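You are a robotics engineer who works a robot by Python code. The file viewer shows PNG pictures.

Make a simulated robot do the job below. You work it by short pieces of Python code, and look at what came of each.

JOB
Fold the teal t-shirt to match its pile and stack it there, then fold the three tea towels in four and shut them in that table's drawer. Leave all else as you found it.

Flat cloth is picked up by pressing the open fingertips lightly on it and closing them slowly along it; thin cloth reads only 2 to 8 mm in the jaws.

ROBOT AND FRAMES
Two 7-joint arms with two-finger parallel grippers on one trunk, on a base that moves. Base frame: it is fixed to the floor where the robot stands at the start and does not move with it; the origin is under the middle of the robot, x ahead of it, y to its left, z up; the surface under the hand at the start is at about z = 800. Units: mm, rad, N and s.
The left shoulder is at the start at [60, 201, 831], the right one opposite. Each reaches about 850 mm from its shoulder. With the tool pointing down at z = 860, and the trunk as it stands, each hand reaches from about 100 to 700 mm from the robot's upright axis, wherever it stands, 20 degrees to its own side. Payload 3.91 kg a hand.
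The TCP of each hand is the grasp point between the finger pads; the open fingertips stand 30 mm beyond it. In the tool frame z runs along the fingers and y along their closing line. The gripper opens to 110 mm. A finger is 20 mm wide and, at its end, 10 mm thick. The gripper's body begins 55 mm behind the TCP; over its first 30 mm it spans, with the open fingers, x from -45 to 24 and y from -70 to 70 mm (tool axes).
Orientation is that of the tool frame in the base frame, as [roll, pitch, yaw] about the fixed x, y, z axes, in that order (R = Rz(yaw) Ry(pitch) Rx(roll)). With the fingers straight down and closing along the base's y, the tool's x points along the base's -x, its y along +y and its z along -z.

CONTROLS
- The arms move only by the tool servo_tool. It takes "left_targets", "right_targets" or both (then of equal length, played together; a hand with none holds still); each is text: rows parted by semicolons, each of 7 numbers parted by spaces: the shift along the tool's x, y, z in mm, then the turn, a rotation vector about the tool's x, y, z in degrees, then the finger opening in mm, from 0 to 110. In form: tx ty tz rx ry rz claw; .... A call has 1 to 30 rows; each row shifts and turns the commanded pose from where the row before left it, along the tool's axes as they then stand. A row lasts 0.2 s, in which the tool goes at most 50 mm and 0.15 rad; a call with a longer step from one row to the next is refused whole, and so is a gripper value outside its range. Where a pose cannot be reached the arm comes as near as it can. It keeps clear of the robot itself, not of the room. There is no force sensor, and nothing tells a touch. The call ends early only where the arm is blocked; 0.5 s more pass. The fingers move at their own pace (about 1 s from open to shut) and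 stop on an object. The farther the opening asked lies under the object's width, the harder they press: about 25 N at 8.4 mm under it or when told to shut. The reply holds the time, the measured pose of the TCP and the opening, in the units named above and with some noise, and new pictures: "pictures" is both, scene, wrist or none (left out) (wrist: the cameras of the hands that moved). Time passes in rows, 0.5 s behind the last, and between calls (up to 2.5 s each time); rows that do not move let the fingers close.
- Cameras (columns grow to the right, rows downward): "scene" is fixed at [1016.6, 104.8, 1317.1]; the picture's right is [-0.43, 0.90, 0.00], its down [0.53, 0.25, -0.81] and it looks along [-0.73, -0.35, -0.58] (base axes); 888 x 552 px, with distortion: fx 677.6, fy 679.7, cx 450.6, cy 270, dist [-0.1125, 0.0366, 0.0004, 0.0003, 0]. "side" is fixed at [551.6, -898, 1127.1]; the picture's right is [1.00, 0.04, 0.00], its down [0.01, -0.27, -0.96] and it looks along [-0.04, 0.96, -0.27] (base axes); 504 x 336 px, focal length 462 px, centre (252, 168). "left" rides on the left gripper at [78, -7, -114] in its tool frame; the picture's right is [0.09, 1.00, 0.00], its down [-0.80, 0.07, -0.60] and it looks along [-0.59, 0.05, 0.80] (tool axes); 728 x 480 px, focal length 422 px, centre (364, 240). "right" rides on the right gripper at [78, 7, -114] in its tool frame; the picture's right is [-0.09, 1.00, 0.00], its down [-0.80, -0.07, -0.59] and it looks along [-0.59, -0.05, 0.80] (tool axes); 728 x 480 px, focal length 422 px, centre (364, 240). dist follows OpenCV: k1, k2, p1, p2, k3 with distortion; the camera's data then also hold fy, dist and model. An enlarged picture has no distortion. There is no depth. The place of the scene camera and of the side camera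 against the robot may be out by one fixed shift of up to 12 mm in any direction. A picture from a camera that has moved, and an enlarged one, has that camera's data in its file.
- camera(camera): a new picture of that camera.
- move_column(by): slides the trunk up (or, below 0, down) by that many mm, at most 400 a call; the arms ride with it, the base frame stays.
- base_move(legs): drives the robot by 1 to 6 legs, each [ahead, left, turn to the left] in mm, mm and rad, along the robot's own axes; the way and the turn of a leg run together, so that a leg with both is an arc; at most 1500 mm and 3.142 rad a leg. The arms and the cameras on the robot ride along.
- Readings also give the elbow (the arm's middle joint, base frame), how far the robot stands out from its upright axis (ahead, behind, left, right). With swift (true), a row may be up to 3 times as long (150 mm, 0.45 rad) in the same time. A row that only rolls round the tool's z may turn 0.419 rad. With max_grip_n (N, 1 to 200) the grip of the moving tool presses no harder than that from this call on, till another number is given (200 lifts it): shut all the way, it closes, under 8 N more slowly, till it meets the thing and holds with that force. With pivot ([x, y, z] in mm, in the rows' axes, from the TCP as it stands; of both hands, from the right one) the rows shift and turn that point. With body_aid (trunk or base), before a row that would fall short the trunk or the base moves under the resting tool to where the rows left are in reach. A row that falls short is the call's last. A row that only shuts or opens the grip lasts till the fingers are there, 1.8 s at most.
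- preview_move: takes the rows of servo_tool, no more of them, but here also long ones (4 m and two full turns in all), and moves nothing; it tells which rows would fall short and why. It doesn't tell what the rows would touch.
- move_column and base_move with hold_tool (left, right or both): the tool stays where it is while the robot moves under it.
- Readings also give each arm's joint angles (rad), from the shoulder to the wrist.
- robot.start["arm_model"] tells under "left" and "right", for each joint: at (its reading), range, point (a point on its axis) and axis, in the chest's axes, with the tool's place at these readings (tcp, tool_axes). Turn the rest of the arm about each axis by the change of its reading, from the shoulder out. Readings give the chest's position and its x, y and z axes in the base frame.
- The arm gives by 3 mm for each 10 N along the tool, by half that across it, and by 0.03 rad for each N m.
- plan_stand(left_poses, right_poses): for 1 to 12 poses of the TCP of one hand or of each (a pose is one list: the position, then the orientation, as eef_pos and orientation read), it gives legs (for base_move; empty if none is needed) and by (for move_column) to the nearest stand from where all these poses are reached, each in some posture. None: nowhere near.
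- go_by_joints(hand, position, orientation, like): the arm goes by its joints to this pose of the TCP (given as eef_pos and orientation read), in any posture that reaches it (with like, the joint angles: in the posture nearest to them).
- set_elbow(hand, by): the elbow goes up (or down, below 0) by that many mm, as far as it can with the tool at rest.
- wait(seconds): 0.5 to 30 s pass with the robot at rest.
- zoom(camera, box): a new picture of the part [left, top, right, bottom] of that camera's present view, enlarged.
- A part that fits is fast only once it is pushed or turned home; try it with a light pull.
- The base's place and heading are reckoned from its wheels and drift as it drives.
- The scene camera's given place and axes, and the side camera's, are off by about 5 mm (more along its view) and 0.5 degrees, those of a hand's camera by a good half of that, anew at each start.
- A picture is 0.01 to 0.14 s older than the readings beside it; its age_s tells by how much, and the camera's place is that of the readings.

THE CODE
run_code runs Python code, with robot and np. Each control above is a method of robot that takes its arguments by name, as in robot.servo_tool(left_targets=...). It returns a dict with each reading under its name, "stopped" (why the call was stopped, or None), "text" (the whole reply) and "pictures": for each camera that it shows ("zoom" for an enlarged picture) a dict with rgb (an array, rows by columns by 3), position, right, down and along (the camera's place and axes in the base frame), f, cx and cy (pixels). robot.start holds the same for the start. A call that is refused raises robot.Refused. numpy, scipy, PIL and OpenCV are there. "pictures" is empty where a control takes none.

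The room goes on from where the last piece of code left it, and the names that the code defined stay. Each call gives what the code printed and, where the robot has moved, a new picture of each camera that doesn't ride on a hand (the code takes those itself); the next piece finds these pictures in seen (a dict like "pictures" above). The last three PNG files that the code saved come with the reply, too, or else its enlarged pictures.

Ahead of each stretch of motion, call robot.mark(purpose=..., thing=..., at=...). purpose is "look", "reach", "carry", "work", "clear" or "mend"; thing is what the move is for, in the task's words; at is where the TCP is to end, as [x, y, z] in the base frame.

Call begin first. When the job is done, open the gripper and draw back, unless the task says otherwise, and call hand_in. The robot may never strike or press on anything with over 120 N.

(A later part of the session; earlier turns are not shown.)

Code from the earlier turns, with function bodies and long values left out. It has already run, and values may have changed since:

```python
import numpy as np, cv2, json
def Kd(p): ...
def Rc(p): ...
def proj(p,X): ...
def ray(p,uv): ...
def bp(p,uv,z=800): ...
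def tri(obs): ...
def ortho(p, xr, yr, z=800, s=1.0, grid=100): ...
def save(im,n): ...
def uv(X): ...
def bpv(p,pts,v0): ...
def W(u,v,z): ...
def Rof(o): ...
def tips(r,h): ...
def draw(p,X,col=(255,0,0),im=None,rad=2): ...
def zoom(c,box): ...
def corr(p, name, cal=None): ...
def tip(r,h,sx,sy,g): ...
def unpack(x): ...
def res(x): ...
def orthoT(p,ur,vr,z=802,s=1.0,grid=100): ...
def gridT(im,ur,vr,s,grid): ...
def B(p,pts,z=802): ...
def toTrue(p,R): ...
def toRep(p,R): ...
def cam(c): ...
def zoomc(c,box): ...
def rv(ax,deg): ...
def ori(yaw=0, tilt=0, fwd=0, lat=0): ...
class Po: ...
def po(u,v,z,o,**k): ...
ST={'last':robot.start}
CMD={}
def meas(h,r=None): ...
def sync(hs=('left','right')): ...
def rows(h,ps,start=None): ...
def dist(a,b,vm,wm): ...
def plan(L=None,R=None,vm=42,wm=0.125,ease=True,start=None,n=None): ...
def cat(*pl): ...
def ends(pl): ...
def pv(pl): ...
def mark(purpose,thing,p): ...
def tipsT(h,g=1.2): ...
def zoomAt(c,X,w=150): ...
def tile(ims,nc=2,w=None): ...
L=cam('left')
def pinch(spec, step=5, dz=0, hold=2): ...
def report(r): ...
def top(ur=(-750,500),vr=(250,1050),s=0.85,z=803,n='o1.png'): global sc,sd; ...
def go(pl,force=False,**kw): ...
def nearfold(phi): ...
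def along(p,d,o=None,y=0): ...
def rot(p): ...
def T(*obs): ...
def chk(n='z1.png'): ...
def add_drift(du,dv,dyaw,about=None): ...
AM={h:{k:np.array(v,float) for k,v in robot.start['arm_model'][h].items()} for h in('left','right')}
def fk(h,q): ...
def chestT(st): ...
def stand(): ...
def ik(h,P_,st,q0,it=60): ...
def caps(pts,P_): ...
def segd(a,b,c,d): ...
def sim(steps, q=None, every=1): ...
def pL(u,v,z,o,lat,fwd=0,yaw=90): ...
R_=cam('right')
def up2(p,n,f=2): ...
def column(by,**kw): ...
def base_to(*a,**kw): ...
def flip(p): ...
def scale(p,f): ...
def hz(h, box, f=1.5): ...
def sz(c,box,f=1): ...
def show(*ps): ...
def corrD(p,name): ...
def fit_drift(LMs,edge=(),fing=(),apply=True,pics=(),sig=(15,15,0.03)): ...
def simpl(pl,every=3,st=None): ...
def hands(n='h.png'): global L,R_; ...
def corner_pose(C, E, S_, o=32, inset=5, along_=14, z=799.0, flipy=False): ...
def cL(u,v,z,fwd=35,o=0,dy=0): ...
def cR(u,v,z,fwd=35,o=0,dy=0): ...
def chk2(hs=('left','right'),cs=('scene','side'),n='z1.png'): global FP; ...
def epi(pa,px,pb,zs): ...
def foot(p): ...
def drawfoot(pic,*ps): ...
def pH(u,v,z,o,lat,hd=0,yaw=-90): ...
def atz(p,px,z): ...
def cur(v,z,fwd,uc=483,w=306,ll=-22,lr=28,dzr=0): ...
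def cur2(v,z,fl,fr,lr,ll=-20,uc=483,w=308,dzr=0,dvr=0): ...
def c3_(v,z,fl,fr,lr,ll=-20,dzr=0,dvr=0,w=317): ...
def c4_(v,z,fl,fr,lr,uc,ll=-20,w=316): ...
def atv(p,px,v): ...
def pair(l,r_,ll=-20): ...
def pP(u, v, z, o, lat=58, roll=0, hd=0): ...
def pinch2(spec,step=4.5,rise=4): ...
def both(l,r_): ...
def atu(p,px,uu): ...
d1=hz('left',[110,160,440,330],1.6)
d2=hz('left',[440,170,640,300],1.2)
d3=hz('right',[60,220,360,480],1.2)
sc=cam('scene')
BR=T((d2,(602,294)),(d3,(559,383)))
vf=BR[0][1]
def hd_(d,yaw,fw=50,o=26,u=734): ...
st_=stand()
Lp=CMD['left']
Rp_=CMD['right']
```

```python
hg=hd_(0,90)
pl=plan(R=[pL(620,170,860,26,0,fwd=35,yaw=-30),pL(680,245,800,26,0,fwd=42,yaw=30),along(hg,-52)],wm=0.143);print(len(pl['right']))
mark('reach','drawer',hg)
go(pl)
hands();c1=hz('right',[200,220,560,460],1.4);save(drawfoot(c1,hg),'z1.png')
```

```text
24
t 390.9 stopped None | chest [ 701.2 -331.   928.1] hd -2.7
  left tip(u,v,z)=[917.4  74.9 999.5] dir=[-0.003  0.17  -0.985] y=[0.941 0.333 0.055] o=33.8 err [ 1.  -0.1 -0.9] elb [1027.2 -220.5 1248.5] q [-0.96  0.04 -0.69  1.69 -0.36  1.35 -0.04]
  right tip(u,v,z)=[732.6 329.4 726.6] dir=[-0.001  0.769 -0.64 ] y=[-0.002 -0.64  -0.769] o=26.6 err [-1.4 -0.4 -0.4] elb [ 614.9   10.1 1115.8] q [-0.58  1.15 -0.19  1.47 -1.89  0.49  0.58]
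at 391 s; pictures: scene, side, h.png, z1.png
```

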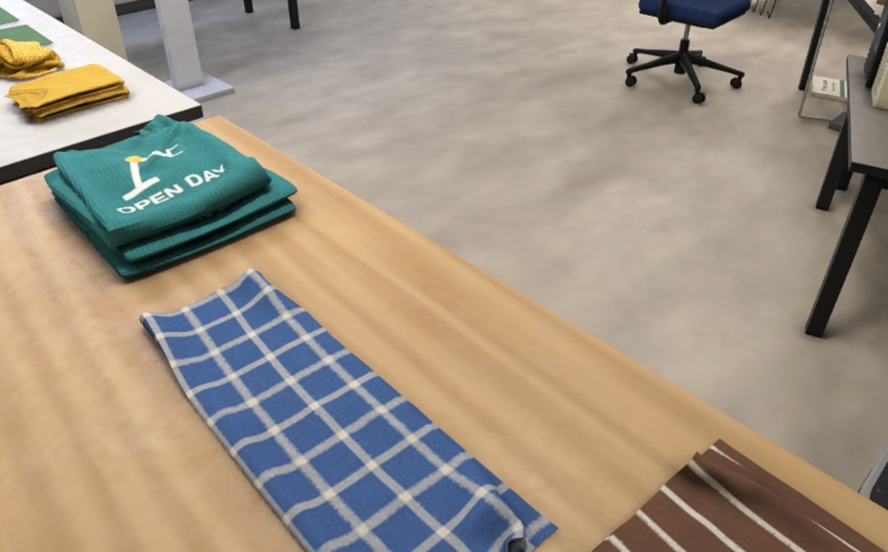

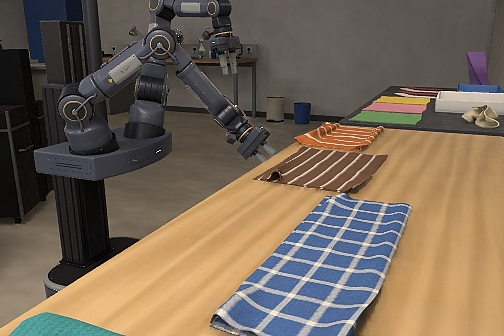

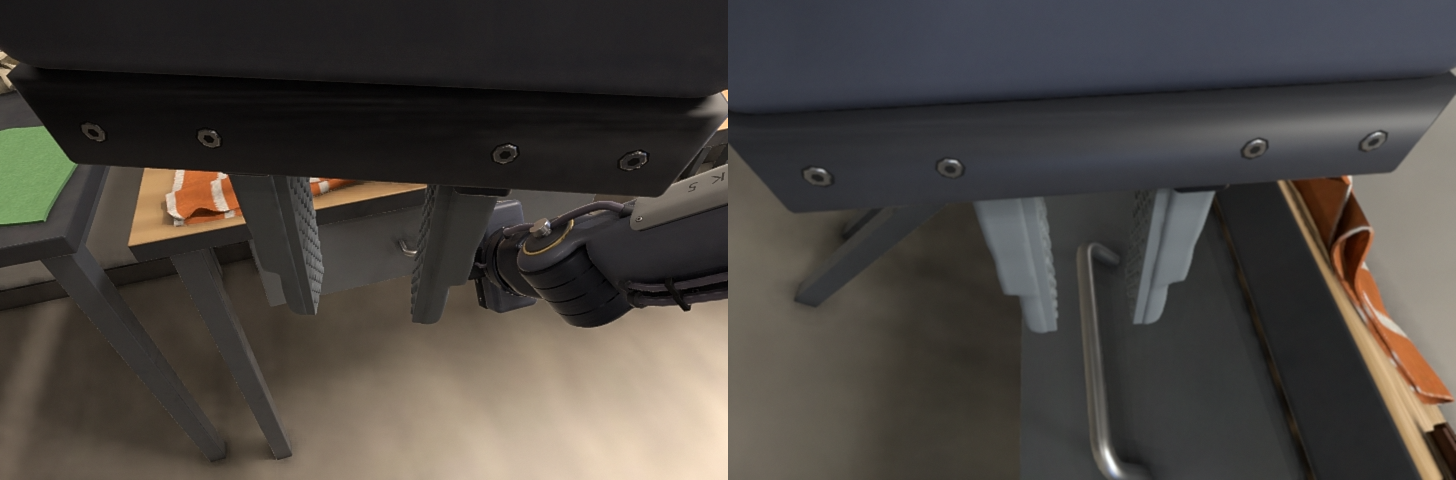

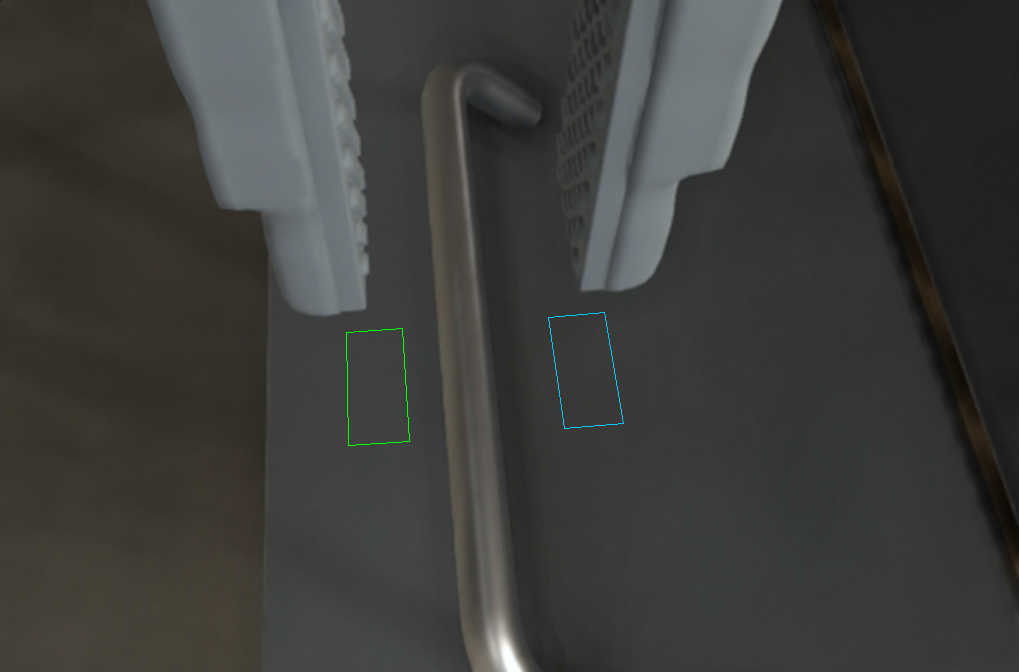

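```python
ft=T((c1,(532,116)),(d1,(1025,369)));bd=T((c1,(447,88)),(d1,(1052,411)));print(ft,bd)
for z in(ft[0][2],bd[0][2]): print(B(c1,[(446,130),(468,380),(488,600)],z))
```

```text
(array([792.6, 388.2, 701.2]), np.float64(7.3)) (array([789.2, 363.9, 698.8]), np.float64(10.3))
[[774.9 356.  701.2]
 [727.6 356.  701.2]
 [695.3 356.  701.2]]
[[777.6 359.1 698.8]
 [729.2 359.  698.8]
 [696.  359.1 698.8]]
at 391 s; pictures: none, as the robot has not moved
```

```python
hg=along(pL(732,357.5,700,26,0,fwd=50,yaw=90),12)
go(cat(plan(R=[hg],vm=22),{'right':[along(hg,0,0)]}))
hg=CMD['right']
mark('work','drawer',hg.mv(v=-290))
go({'right':[hg.mv(v=-k) for k in(3,9,20,35,50)]})
hands()
```

```text
t 392.8 stopped None | chest [ 701.2 -331.   928.2] hd -2.7
  left tip(u,v,z)=[917.5  75.  999.5] dir=[-0.003  0.17  -0.985] y=[0.941 0.333 0.055] o=33.8 err [ 1.  -0.  -0.9] elb [1027.2 -220.5 1248.5] q [-0.96  0.04 -0.69  1.69 -0.36  1.35 -0.04]
  right tip(u,v,z)=[731.3 368.  694.2] dir=[-0.003  0.769 -0.64 ] y=[-0.002 -0.64  -0.769] o=8.3 err [-0.7  1.3  1.9] elb [ 618.9   33.6 1076.1] q [-0.52  1.27 -0.2   1.29 -1.84  0.44  0.5 ]
t 394.2 stopped None | chest [ 701.2 -331.2  928.1] hd -2.7
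  left tip(u,v,z)=[917.4  74.8 999.5] dir=[-0.003  0.17  -0.985] y=[0.941 0.333 0.055] o=33.8 err [ 1.  -0.2 -0.9] elb [1027.2 -220.5 1248.5] q [-0.96  0.04 -0.69  1.69 -0.36  1.35 -0.04]
  right tip(u,v,z)=[732.1 316.9 695.8] dir=[-0.001  0.773 -0.634] y=[-0.002 -0.634 -0.773] o=8.3 err [0.1 0.2 3.5] elb [ 619.3   22.3 1097.7] q [-0.56  1.21 -0.17  1.5  -2.04  0.54  0.74]
at 394 s; pictures: scene, side, h.png
```

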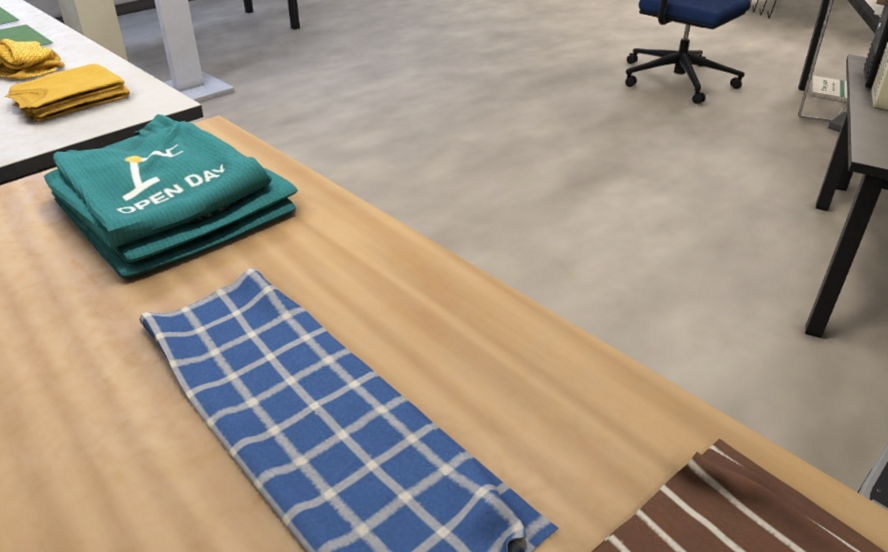

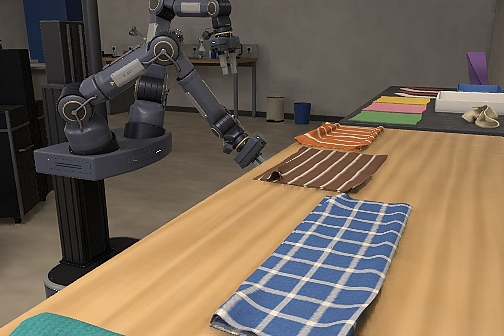

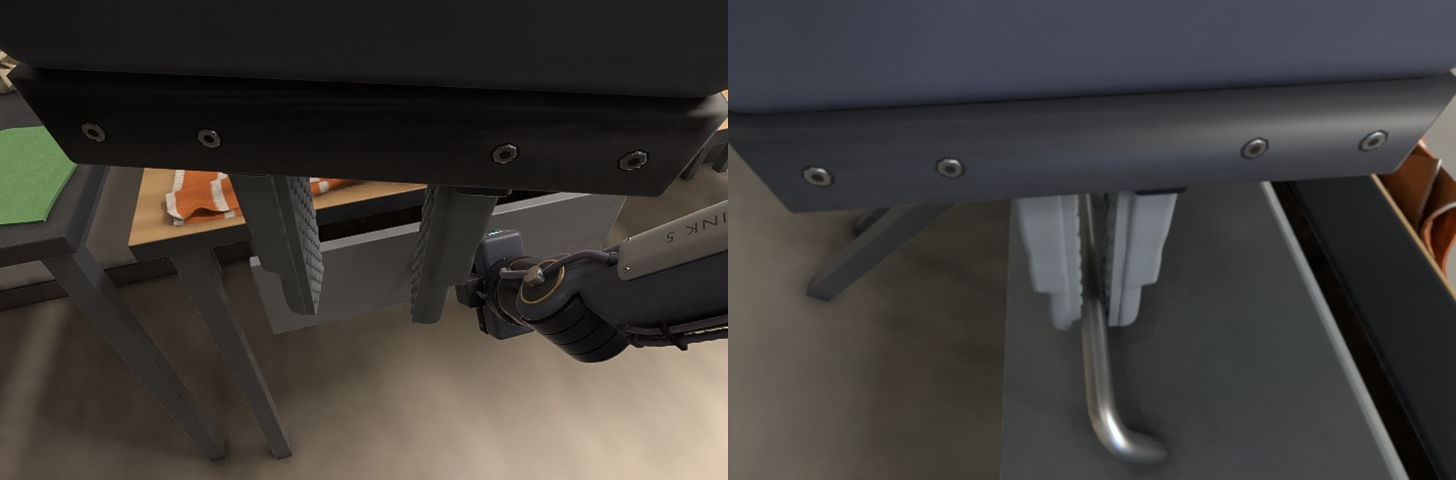

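```python
g=CMD['right']
go(plan(R=[g.mv(v=-30,z=3),g.mv(v=-170,z=3)],vm=32))
hands();show(sz('side',[150,110,330,230],2))
```

```text
t 396.0 stopped None | chest [ 701.8 -331.   928.4] hd -2.7
  left tip(u,v,z)=[917.8  74.9 999.5] dir=[-0.003  0.17  -0.985] y=[0.941 0.333 0.055] o=33.8 err [ 1.4 -0.1 -0.9] elb [1020.7 -219.1 1244.4] q [-0.96  0.04 -0.69  1.69 -0.36  1.35 -0.04]
  right tip(u,v,z)=[733.1 144.5 695.5] dir=[ 0.002  0.767 -0.642] y=[-0.003 -0.642 -0.767] o=8.3 err [ 1.1 -2.2  0.3] elb [ 636.3  -19.9 1139.8] q [-0.71  1.1  -0.04  2.04 -2.18  0.89  1.14]
at 396 s; pictures: scene, side, h.png, z1.png
```

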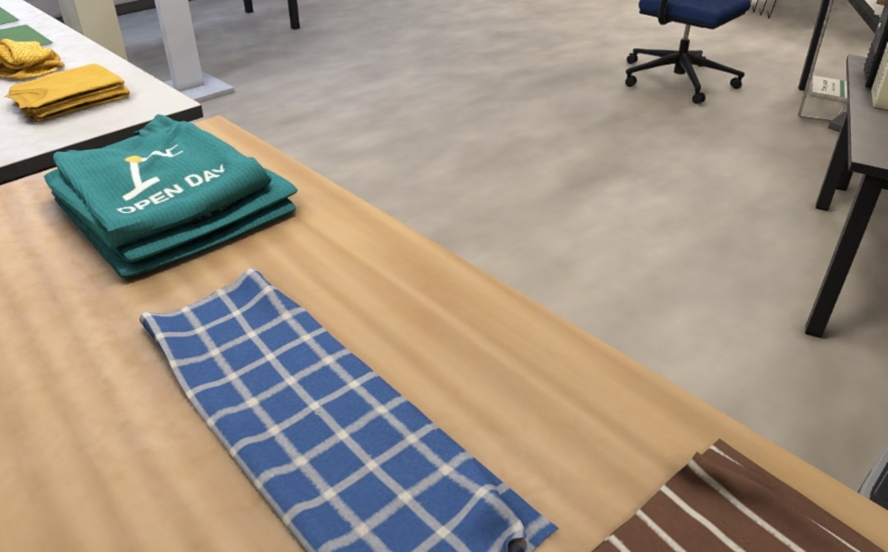

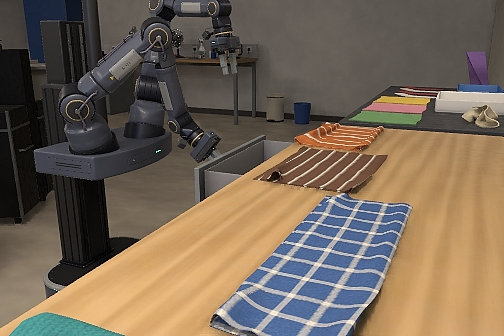

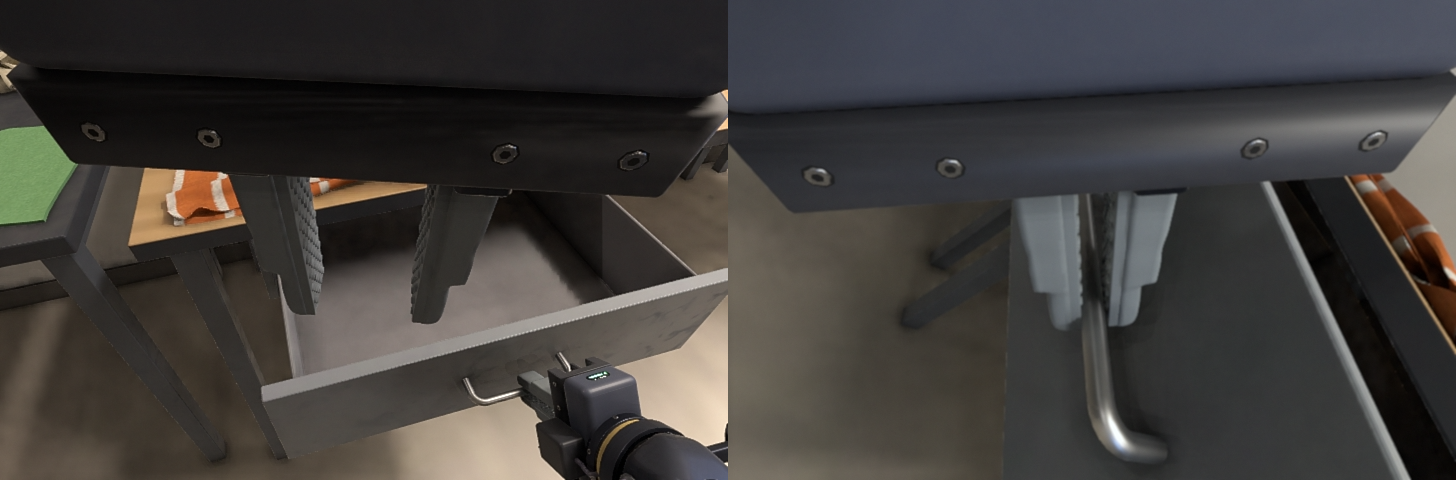

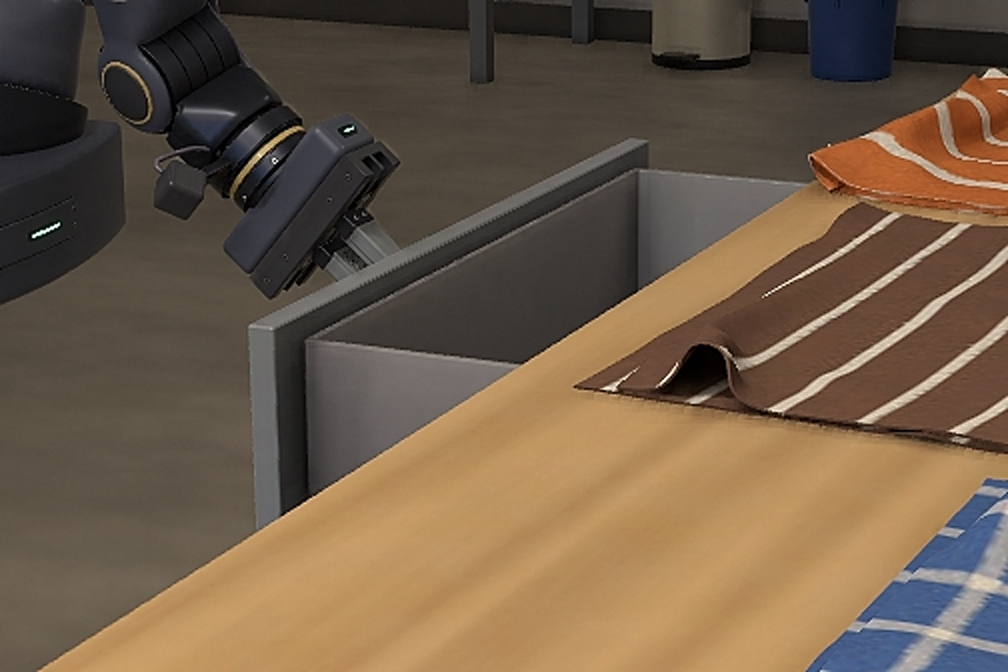

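```python
d1=hz('left',[470,170,728,342],1.5);d2=hz('left',[230,200,470,440],1.5);s1=sz('side',[150,110,330,230],2)
def bright(p,g=0.55): return (255*(p['rgb']/255.)**g).astype(np.uint8)
save(bright(d1),'z1.png');save(bright(d2),'z2.png')
```

```text
at 396 s; pictures: z1.png, z2.png
```

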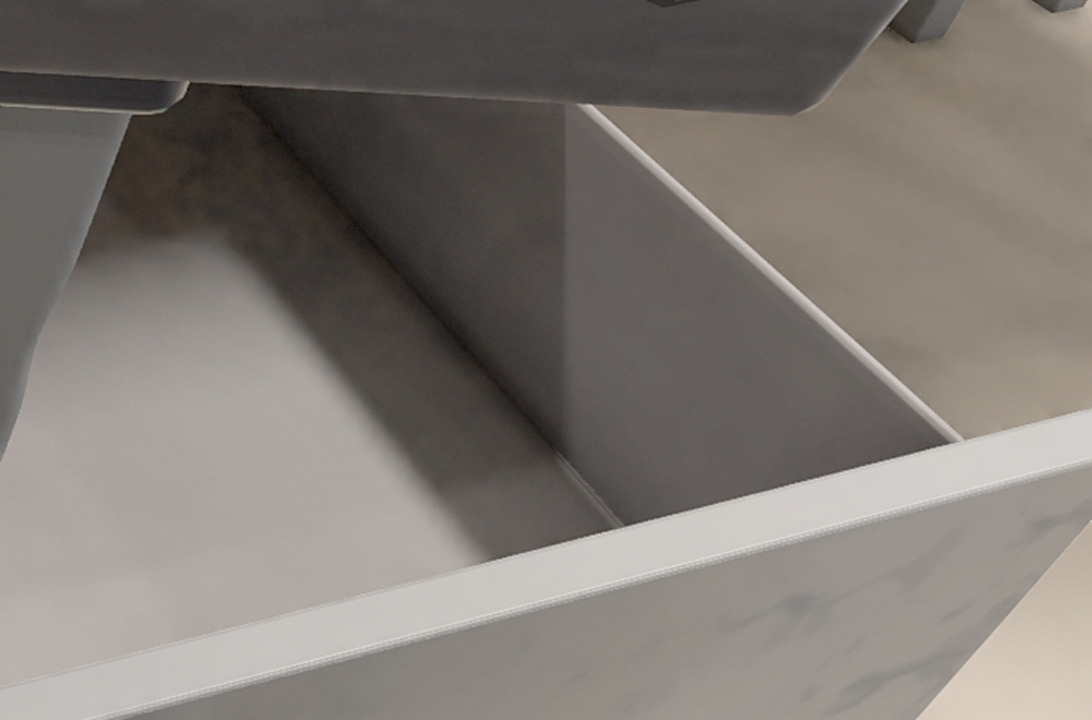

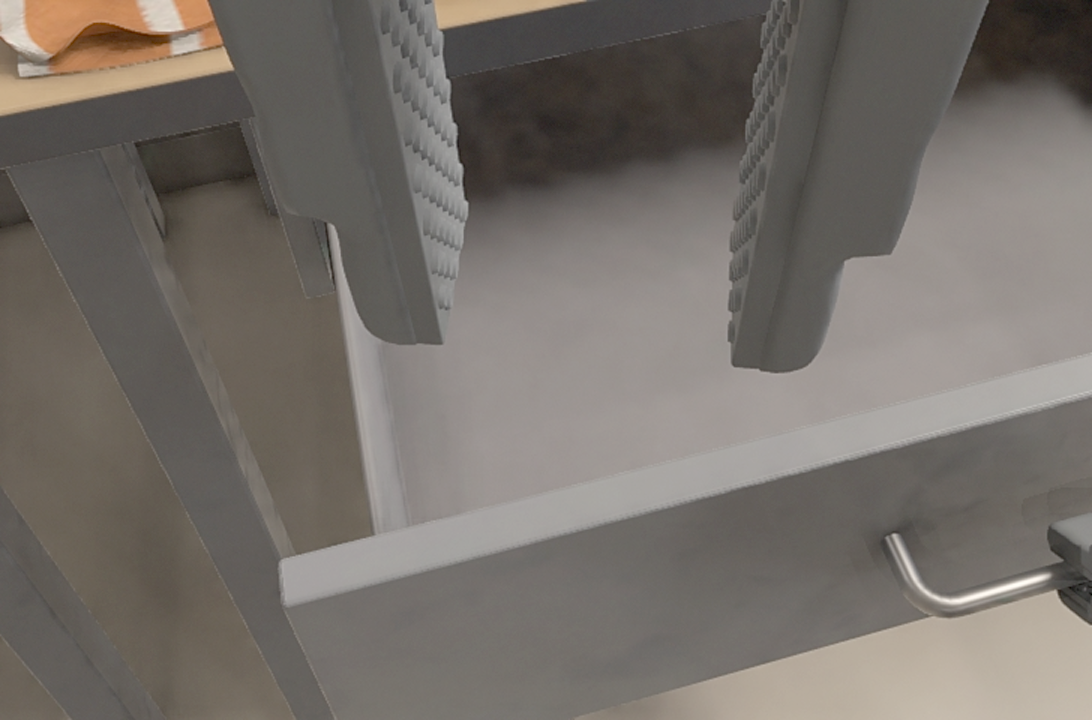

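```python
print('front top left',T((d2,(286,604)),(s1,(630,141))),T((d2,(280,560)),(s1,(648,142))))
for z in (735,745,755):
    print(z,'right wall top',np.round(B(d1,[(590,110),(955,438)],z)).tolist(),'left wall top',np.round(B(d2,[(338,250),(378,525)],z)).tolist(),'side',np.round(B(s1,[(310,340),(515,364),(638,170),(800,183)],z)).tolist())
for z in (625,632,640,648):
    print(z,'floor right',np.round(B(d1,[(240,92),(622,524)],z)).tolist(),'floor left',np.round(B(d2,[(388,345),(408,520)],z)).tolist(),'deepest',np.round(B(d2,[(600,48)],z)).tolist())
```

```text
front top left (array([996.4, 168.4, 763. ]), np.float64(1.2)) (array([996.7, 182.3, 763.6]), np.float64(0.2))
735 right wall top [[486.0, 356.0, 735.0], [487.0, 199.0, 735.0]] left wall top [[967.0, 329.0, 735.0], [968.0, 202.0, 735.0]] side [[555.0, 159.0, 735.0], [556.0, 283.0, 735.0], [1031.0, 161.0, 735.0], [1034.0, 281.0, 735.0]]
745 right wall top [[498.0, 347.0, 745.0], [498.0, 193.0, 745.0]] left wall top [[966.0, 320.0, 745.0], [967.0, 196.0, 745.0]] side [[524.0, 176.0, 745.0], [526.0, 297.0, 745.0], [988.0, 178.0, 745.0], [992.0, 296.0, 745.0]]
755 right wall top [[510.0, 337.0, 755.0], [510.0, 188.0, 755.0]] left wall top [[965.0, 310.0, 755.0], [966.0, 191.0, 755.0]] side [[494.0, 194.0, 755.0], [495.0, 311.0, 755.0], [946.0, 195.0, 755.0], [949.0, 310.0, 755.0]]
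625 floor right [[499.0, 521.0, 625.0], [500.0, 262.0, 625.0]] floor left [[958.0, 360.0, 625.0], [963.0, 265.0, 625.0]] deepest [[801.0, 542.0, 625.0]]
632 floor right [[505.0, 514.0, 632.0], [506.0, 258.0, 632.0]] floor left [[958.0, 354.0, 632.0], [963.0, 261.0, 632.0]] deepest [[803.0, 535.0, 632.0]]
640 floor right [[512.0, 505.0, 640.0], [513.0, 253.0, 640.0]] floor left [[958.0, 348.0, 640.0], [962.0, 256.0, 640.0]] deepest [[805.0, 526.0, 640.0]]
648 floor right [[519.0, 496.0, 648.0], [520.0, 249.0, 648.0]] floor left [[957.0, 342.0, 648.0], [962.0, 251.0, 648.0]] deepest [[808.0, 517.0, 648.0]]
at 396 s; pictures: none, as the robot has not moved
```

```python
hands()
S=cam('scene');SD=cam('side')
save(S['rgb'],'s.png');save(scale(SD,2)['rgb'] if isinstance(scale(SD,2),dict) else scale(SD,2),'sd.png')
print(stand(), uv(CMD['right'].tip), uv(CMD['left'].tip))
```

```text
(np.float64(701.8), np.float64(-331.0), np.float64(0.06134139165667077), np.float64(928.4)) [[732.  146.7 695.3]] [[ 916.4   75.  1000.4]]
at 396 s; pictures: h.png, s.png, sd.png
```

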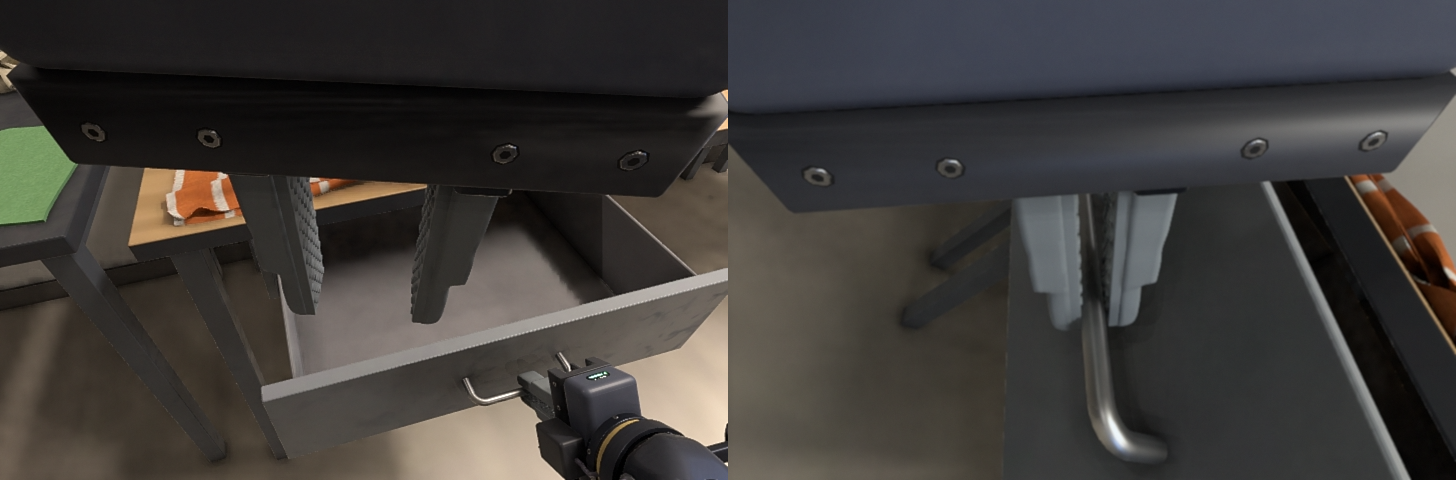

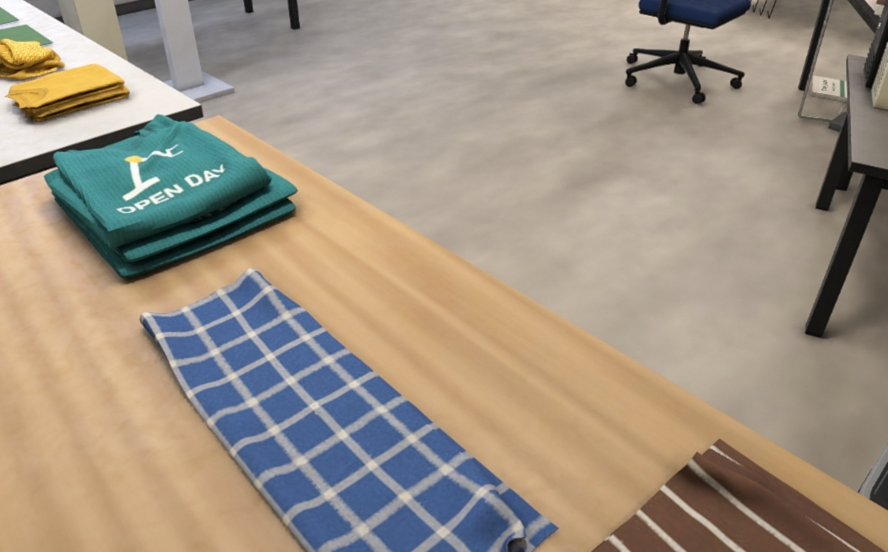

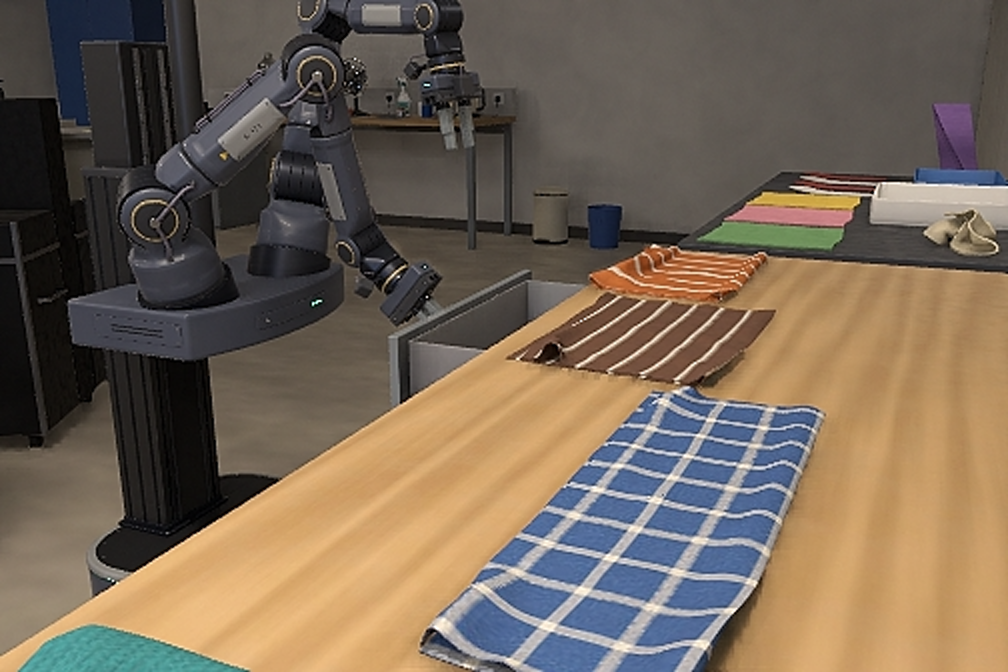

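```python
p0=CMD['right'];print(meas('right'))
mark('work','drawer',p0.mv(v=-100))
for k in range(5):
    a=CMD['right']
    r=go({'right':[a.mv(v=-7),a.mv(v=-14),a.mv(v=-20)]})
    if r is None: break
    e=uv(meas('right').tip-CMD['right'].tip)[0]
    print('step',k,'err',e,'open',r['right_opening'])
    if e[1]>4 or r['stopped']: break
hands()
```

```text
tip(u,v,z)=[733.1 144.5 695.5] dir=[ 0.002  0.767 -0.642] y=[-0.003 -0.642 -0.767] o=8.3
t 396.9 stopped None | chest [ 701.7 -331.   928.4] hd -2.7
  left tip(u,v,z)=[917.7  75.  999.4] dir=[-0.003  0.17  -0.985] y=[0.941 0.333 0.055] o=33.8 err [ 1.3 -0.  -1. ] elb [1020.7 -219.1 1244.4] q [-0.96  0.04 -0.69  1.69 -0.36  1.35 -0.04]
  right tip(u,v,z)=[731.5 125.3 695.4] dir=[ 0.     0.767 -0.642] y=[-0.004 -0.642 -0.767] o=8.3 err [-0.5 -1.4  0.2] elb [ 640.4  -21.2 1142.2] q [-0.74  1.1  -0.01  2.08 -2.17  0.94  1.18]
step 0 err [-0.5 -1.4  0.2] open 8.3
t 397.9 stopped None | chest [ 701.7 -331.2  928.4] hd -2.7
  left tip(u,v,z)=[917.7  74.9 999.4] dir=[-0.003  0.17  -0.985] y=[0.941 0.333 0.055] o=33.8 err [ 1.2 -0.1 -1. ] elb [1020.7 -219.1 1244.4] q [-0.96  0.04 -0.69  1.69 -0.36  1.35 -0.04]
  right tip(u,v,z)=[733.4 106.2 694.9] dir=[ 0.002  0.769 -0.64 ] y=[-0.003 -0.64  -0.769] o=8.3 err [ 1.4 -0.5 -0.4] elb [ 648.5  -26.6 1143.7] q [-0.76  1.1   0.01  2.13 -2.15  0.98  1.21]
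step 1 err [ 1.4 -0.5 -0.4] open 8.3
t 399.0 stopped None | chest [ 701.9 -331.1  928.4] hd -2.7
  left tip(u,v,z)=[917.8  75.  999.4] dir=[-0.003  0.17  -0.985] y=[0.941 0.333 0.055] o=33.8 err [ 1.4  0.  -1. ] elb [1025. -223. 1249.] q [-0.96  0.04 -0.69  1.69 -0.36  1.35 -0.04]
  right tip(u,v,z)=[732.6  87.4 695.3] dir=[ 0.002  0.769 -0.639] y=[-0.003 -0.639 -0.769] o=8.3 err [0.6 0.7 0. ] elb [ 654.4  -32.9 1143.1] q [-0.79  1.11  0.03  2.17 -2.13  1.02  1.25]
step 2 err [0.6 0.7 0. ] open 8.3
t 400.1 stopped None | chest [ 701.9 -331.1  928.4] hd -2.7
  left tip(u,v,z)=[917.7  75.1 999.4] dir=[-0.003  0.17  -0.985] y=[0.941 0.333 0.055] o=33.8 err [ 1.3  0.1 -1. ] elb [1025. -223. 1249.] q [-0.96  0.04 -0.69  1.69 -0.36  1.35 -0.04]
  right tip(u,v,z)=[733.2  65.6 694.7] dir=[ 0.002  0.767 -0.642] y=[-0.003 -0.642 -0.767] o=8.3 err [ 1.2 -1.1 -0.5] elb [ 662.9  -37.5 1145.1] q [-0.82  1.11  0.06  2.21 -2.1   1.06  1.29]
step 3 err [ 1.2 -1.1 -0.5] open 8.3
t 401.1 stopped None | chest [ 702.1 -331.1  928.4] hd -2.7
  left tip(u,v,z)=[917.9  75.  999.3] dir=[-0.003  0.17  -0.985] y=[0.941 0.333 0.055] o=33.8 err [ 1.5 -0.  -1.1] elb [1025. -223. 1249.] q [-0.96  0.04 -0.69  1.69 -0.36  1.35 -0.04]
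  right tip(u,v,z)=[734.   47.2 695.2] dir=[ 0.004  0.767 -0.642] y=[-0.005 -0.642 -0.767] o=8.3 err [ 2.   0.5 -0. ] elb [ 673.2  -43.7 1144. ] q [-0.85  1.13  0.09  2.25 -2.07  1.1   1.33]
step 4 err [ 2.   0.5 -0. ] open 8.3
at 401 s; pictures: scene, side, h.png
```

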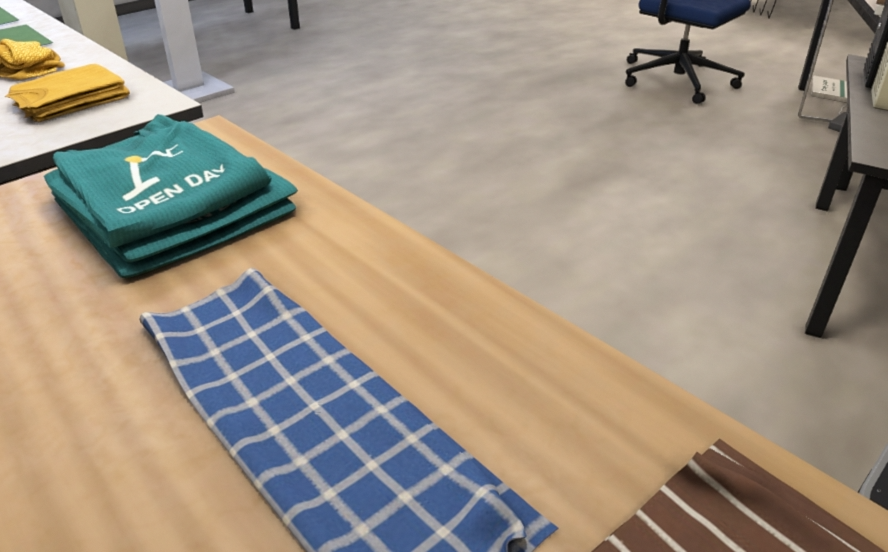

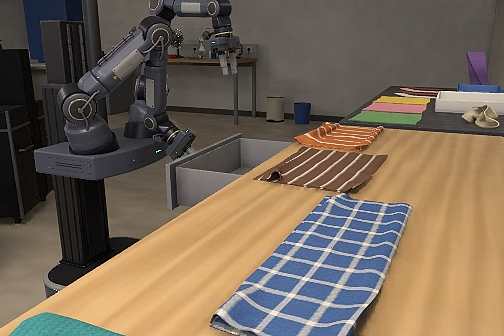

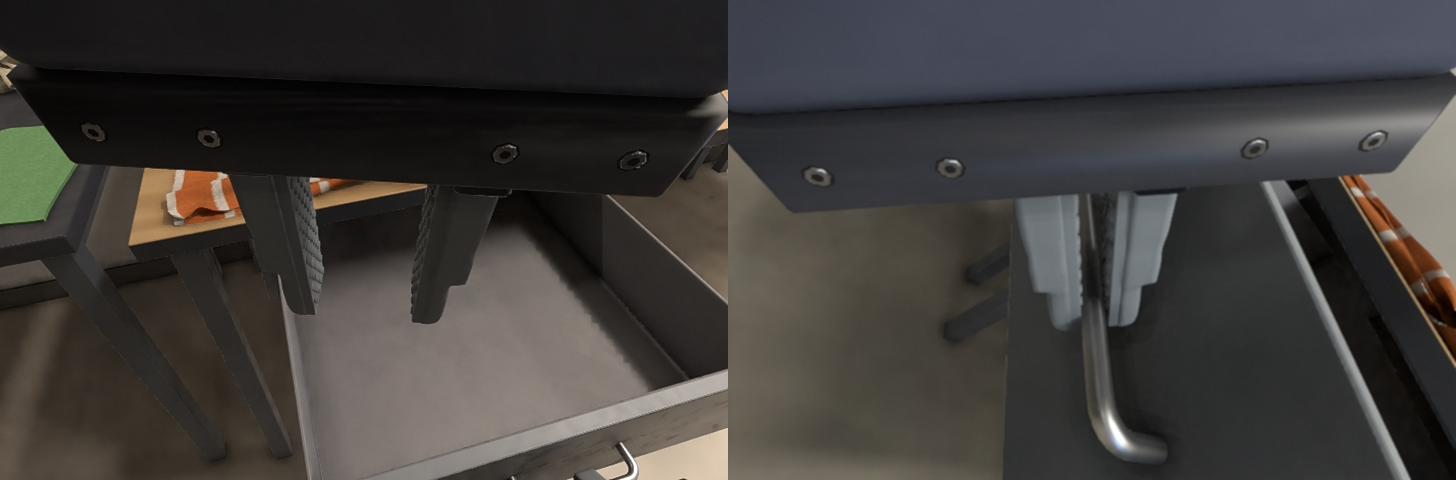

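```python
Z1=hz('left',[260,150,728,420],1.6)
save(bright(Z1) if not isinstance(bright(Z1),dict) else bright(Z1)['rgb'],'a.png')
Z2=sz('side',[140,110,400,230],1.5);save(Z2['rgb'],'b.png')
print(Z1['rgb'].shape,Z2['rgb'].shape)
```

```text
(768, 1165, 3) (504, 756, 3)
at 401 s; pictures: a.png, b.png
```

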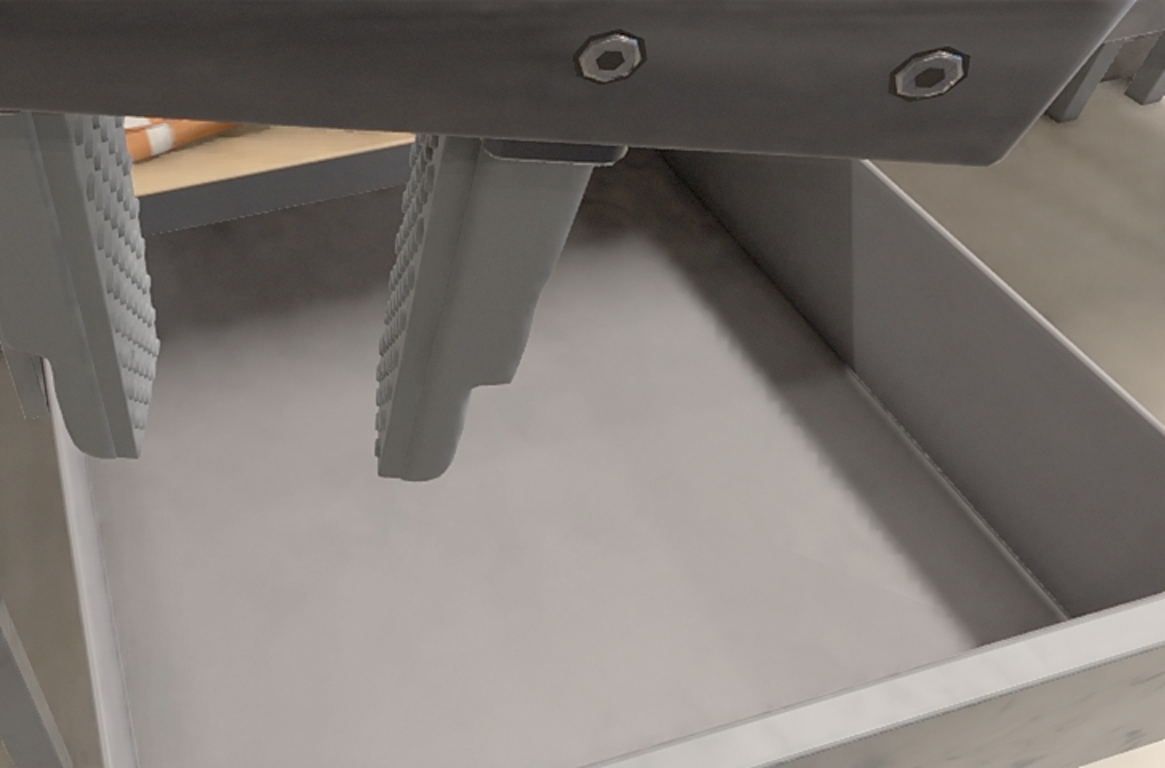

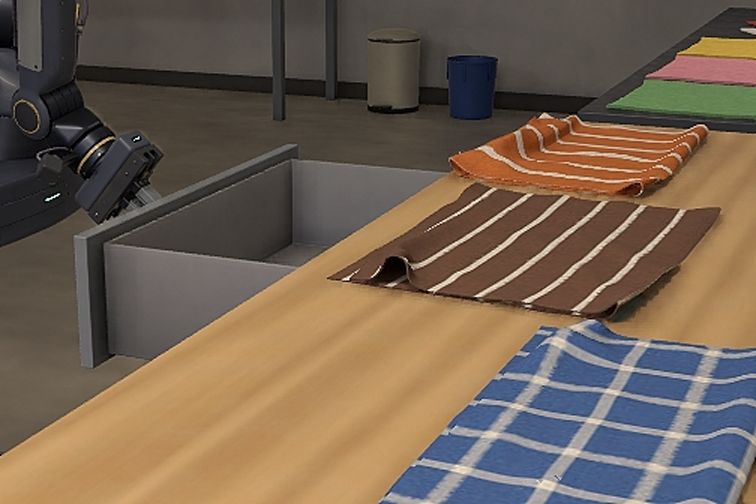

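```python
SD=cam('side')
Z3=sz('side',[0,100,240,336],1.5);save(bright(Z3),'a.png');print(Z3['rgb'].shape)
r=ST['last'];print({k:r[k] for k in r if 'stand' in k or 'chest' in k or 'trunk' in k or 'column' in k})
for px in [(106,230),(55,220),(75,225),(172,158)]:
    print(px,[atu(SD,px,uu) for uu in (640,700,760)])
```

```text
(504, 756, 3)
{'trunk travel left (down, up)': [-372.0, 218.0], 'stands out': [440.0, 287.0, 378.0, 297.0], 'chest position': [-19.5, 781.0, 928.4], 'chest axes': [[0.916, -0.4013, -0.0016], [0.4013, 0.916, -0.0015], [0.0021, 0.0007, 1.0]]}
(106, 230) [array([ 640., -334.,  421.]), array([ 700., -389.,  388.]), array([ 760., -444.,  355.])]
(55, 220) [array([ 640., -594.,  421.]), array([ 700., -661.,  388.]), array([ 760., -728.,  355.])]
(75, 225) [array([ 640., -489.,  416.]), array([ 700., -552.,  383.]), array([ 760., -614.,  350.])]
(172, 158) [array([640., -17., 738.]), array([700., -57., 719.]), array([760., -97., 701.])]
at 401 s; pictures: a.png
```

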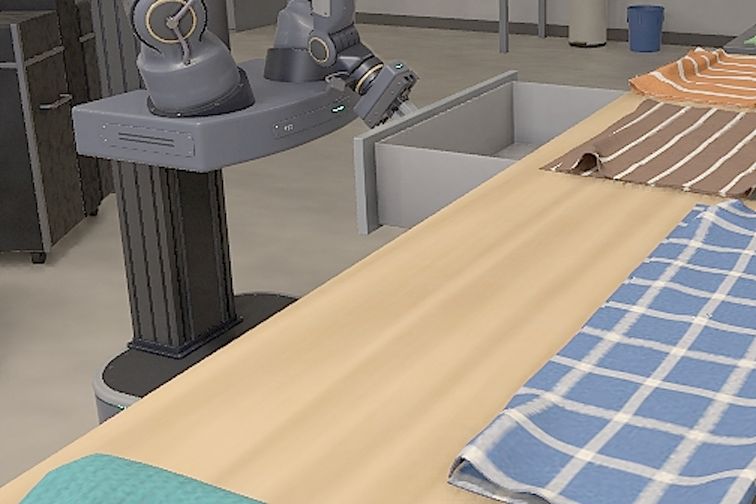

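```python
def PP(u,v,z,o=0,lat=0,fwd=0,yaw=0): return pL(u,v,z,o,lat,fwd,yaw)
qn={'left':np.array([-0.96,0.04,-0.69,1.69,-0.36,1.35,-0.04]),'right':np.array([0.6,0.3,0.5,1.6,0.2,1.3,0.0])}
print(np.round(AM['left']['range'].T,2),np.round(AM['right']['range'].T,2))
for st in [(760,-10,25,1145),(820,-10,15,1145),(897,-10,0,1145),(700,0,35,1145)]:
    print('orange pinch',st)
    sim([(st,PP(897,425,800,60),PP(897,592,800,60)),(st,PP(897,425,1000),PP(897,592,1000))],q=qn)
for st in [(640,-190,25,1145),(735,-190,10,1145),(600,-150,35,1145)]:
    print('lay',st)
    sim([(st,PP(920,135,850),PP(920,302,850)),(st,PP(850,135,750,lat=15),PP(850,302,750,lat=15)),(st,PP(730,135,675,lat=30),PP(730,302,675,lat=30)),(st,PP(550,135,850),PP(550,302,850)),(st,PP(730,135,675,lat=-30),PP(730,302,675,lat=-30))],q=qn)
```

```text
[[-2.25 -1.47 -2.57  0.03 -2.86 -2.01 -3.  ]
 [ 2.25  2.06  2.57  2.65  2.86  2.01  3.  ]] [[-2.25 -1.47 -2.57  0.03 -2.86 -2.01 -3.  ]
 [ 2.25  2.06  2.57  2.65  2.86  2.01  3.  ]]
orange pinch (760, -10, 25, 1145)
0  l e0 q[-0.7  1.3 -0.4  1.5  0.1  0.6  0.1] elb[ 908  254 1296] | r e0 q[-0.1  1.3 -0.   1.1 -0.5  0.9  0.8] elb[ 726  428 1239] | gap 6
1  l e0 q[-0.9  0.9 -0.4  1.5  0.1  1.   0.1] elb[ 923  166 1407] | r e0 q[-0.2  0.9  0.   1.1 -0.4  1.2  0.8] elb[ 691  385 1346] | gap 6
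orange pinch (820, -10, 15, 1145)
0  l e0 q[-0.7  1.3 -0.4  1.6  0.1  0.5  0.2] elb[ 926  273 1306] | r e0 q[-0.1  1.3  0.   1.  -0.5  0.9  0.7] elb[ 735  411 1232] | gap 6
1  l e0 q[-0.9  0.9 -0.5  1.6  0.1  0.9  0.2] elb[ 956  179 1418] | r e0 q[-0.2  1.   0.1  1.1 -0.4  1.2  0.7] elb[ 706  367 1339] | gap 6
orange pinch (897, -10, 0, 1145)
0  l e0 q[-0.7  1.3 -0.4  1.7  0.2  0.5  0.3] elb[ 942  296 1315] | r e0 q[-0.2  1.5  0.1  0.9 -0.5  1.   0.6] elb[ 754  375 1209] | gap 6
1  l e0 q[-0.9  0.8 -0.6  1.7  0.1  0.9  0.4] elb[ 993  200 1428] | r e0 q[-0.3  1.1  0.1  0.9 -0.5  1.3  0.6] elb[ 736  337 1317] | gap -3
orange pinch (700, 0, 35, 1145)
0  l e0 q[-0.7  1.4 -0.3  1.4  0.1  0.6 -0.1] elb[ 887  239 1286] | r e0 q[ 0.   1.2 -0.   1.1 -0.4  0.8  0.9] elb[ 719  448 1248] | gap 6
1  l e0 q[-0.9  1.  -0.4  1.4  0.   1.  -0. ] elb[ 889  158 1396] | r e0 q[-0.1  0.9 -0.   1.1 -0.4  1.2  0.9] elb[ 677  405 1355] | gap 6
lay (640, -190, 25, 1145)
0  l e0 q[-0.5  1.  -0.5  1.9  0.1  0.4 -0.3] elb[ 889   22 1374] | r e0 q[-0.4  1.3  0.   1.  -0.4  1.   1.1] elb[ 689  188 1262] | gap 6
1  l e0 q[-0.9  1.5 -0.5  1.8  0.2  0.2  0.1] elb[ 716   62 1271] | r e0 q[-0.1  1.3  0.1  1.4 -0.5  0.4  1. ] elb[ 623  242 1234] | gap 6
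2  l e0 q[-1.4  1.9 -0.6  1.4  0.4  0.7  0.5] elb[ 569  -30 1139] | r e0 q[ 0.5  1.4  0.3  1.6 -0.8  0.1  0.7] elb[ 445  284 1141] | gap -22
3  l e0 q[-1.4  1.3 -0.4  1.5  0.5  0.7  0.4] elb[ 619  -50 1326] | r e0 q[ 0.2  0.7 -0.1  2.  -0.7  0.5  0.8] elb[ 453  203 1365] | gap 6
4  l e0 q[-0.1  1.5  0.1  1.6  0.2  0.2 -0.5] elb[ 977   90 1158] | r e0 q[-0.3  1.7 -0.2  1.  -0.6  1.1  1.2] elb[ 706  201 1138] | gap 6
lay (735, -190, 10, 1145)
0  l e0 q[-0.6  0.9 -0.5  2.2  0.1  0.2  0. ] elb[ 921   65 1389] | r e0 q[-0.5  1.3  0.1  1.1 -0.5  0.9  1. ] elb[ 707  172 1273] | gap 6
1  l e0 q[-1.   1.5 -0.5  1.9  0.2  0.2  0.3] elb[ 735   64 1276] | r e0 q[-0.1  1.4  0.1  1.4 -0.6  0.4  0.9] elb[ 624  221 1229] | gap 6
2  l e0 q[-1.3  1.9 -0.6  1.3  0.3  0.8  0.7] elb[ 634  -31 1141] | r e0 q[ 0.5  1.5  0.4  1.5 -0.7  0.3  0.4] elb[ 433  220 1120] | gap -6
3  l e0 q[-1.3  1.4 -0.4  1.4  0.5  0.8  0.6] elb[ 675  -42 1308] | r e0 q[ 0.3  0.8  0.1  1.8 -0.7  0.6  0.6] elb[ 452  159 1344] | gap 6
4  l e0 q[ 0.   1.6  0.2  1.8  0.1 -0.1 -0.2] elb[1009  164 1143] | r e0 q[-0.3  1.7 -0.1  1.  -0.8  1.   1.1] elb[ 721  193 1142] | gap 6
lay (600, -150, 35, 1145)
0  l e0 q[-0.6  1.  -0.4  1.9  0.1  0.4 -0.4] elb[ 875   21 1372] | r e0 q[-0.3  1.2 -0.   1.2 -0.4  0.9  1.2] elb[ 693  225 1285] | gap 6
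1  l e0 q[-1.   1.5 -0.5  1.9  0.2  0.2 -0. ] elb[ 708   81 1273] | r e0 q[-0.1  1.3 -0.   1.6 -0.5  0.2  1.2] elb[ 650  276 1255] | gap 6
2  l e0 q[-1.5  1.9 -0.6  1.5  0.4  0.5  0.4] elb[ 532  -10 1142] | r e0 q[ 0.4  1.3 -0.   1.7 -0.8 -0.3  1. ] elb[ 521  346 1173] | gap -43
3  l e0 q[-1.5  1.3 -0.4  1.7  0.5  0.6  0.3] elb[ 593  -35 1342] | r e0 q[ 0.2  0.7 -0.2  2.2 -0.7  0.3  0.9] elb[ 480  251 1385] | gap -9
4  l e0 q[-0.1  1.6  0.1  1.6  0.2  0.2 -0.6] elb[ 964   77 1162] | r e0 q[-0.2  1.6 -0.2  1.2 -0.5  1.   1.3] elb[ 724  235 1157] | gap 6
at 401 s; pictures: none, as the robot has not moved
```

```python
print('seen depth to',B(Z1,[(655,150)],633), 'inner front top',B(Z1,[(1165,595),(600,765)],763))
mark('work','drawer',CMD['right'].mv(v=-30))
for k in range(2):
    a=CMD['right']
    r=go({'right':[a.mv(v=-7.5),a.mv(v=-15)]})
    if r is None: break
    e=uv(meas('right').tip-CMD['right'].tip)[0]
    print('step',k,'err',e,'open',r['right_opening'])
    if e[1]>4 or r['stopped']: break
hands()
```

```text
seen depth to [[506.7 514.9 633. ]] inner front top [[581.   81.1 763. ]
 [807.1  81.5 763. ]]
t 402.0 stopped None | chest [ 701.9 -331.1  928.4] hd -2.7
  left tip(u,v,z)=[917.7  75.1 999.4] dir=[-0.003  0.17  -0.985] y=[0.941 0.333 0.055] o=33.8 err [ 1.3  0.1 -1. ] elb [1025. -223. 1249.] q [-0.96  0.04 -0.69  1.69 -0.36  1.35 -0.04]
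  right tip(u,v,z)=[734.   31.4 695.4] dir=[ 0.004  0.767 -0.642] y=[-0.005 -0.642 -0.767] o=8.3 err [ 2.  -0.3  0.2] elb [ 680.   -49.  1143.1] q [-0.88  1.13  0.12  2.27 -2.05  1.13  1.35]
step 0 err [ 2.  -0.3  0.2] open 8.3
t 402.7 stopped None | chest [ 701.9 -331.3  928.5] hd -2.7
  left tip(u,v,z)=[917.8  74.9 999.4] dir=[-0.003  0.17  -0.985] y=[0.941 0.333 0.055] o=33.8 err [ 1.4 -0.1 -1. ] elb [1025. -223. 1249.] q [-0.96  0.04 -0.69  1.69 -0.36  1.35 -0.04]
  right tip(u,v,z)=[733.1  17.5 694.3] dir=[ 0.003  0.768 -0.641] y=[-0.003 -0.641 -0.768] o=8.3 err [ 1.1  0.8 -1. ] elb [ 688.5  -52.1 1141.8] q [-0.91  1.15  0.14  2.29 -2.02  1.15  1.39]
step 1 err [ 1.1  0.8 -1. ] open 8.3
at 403 s; pictures: scene, side, h.png
```

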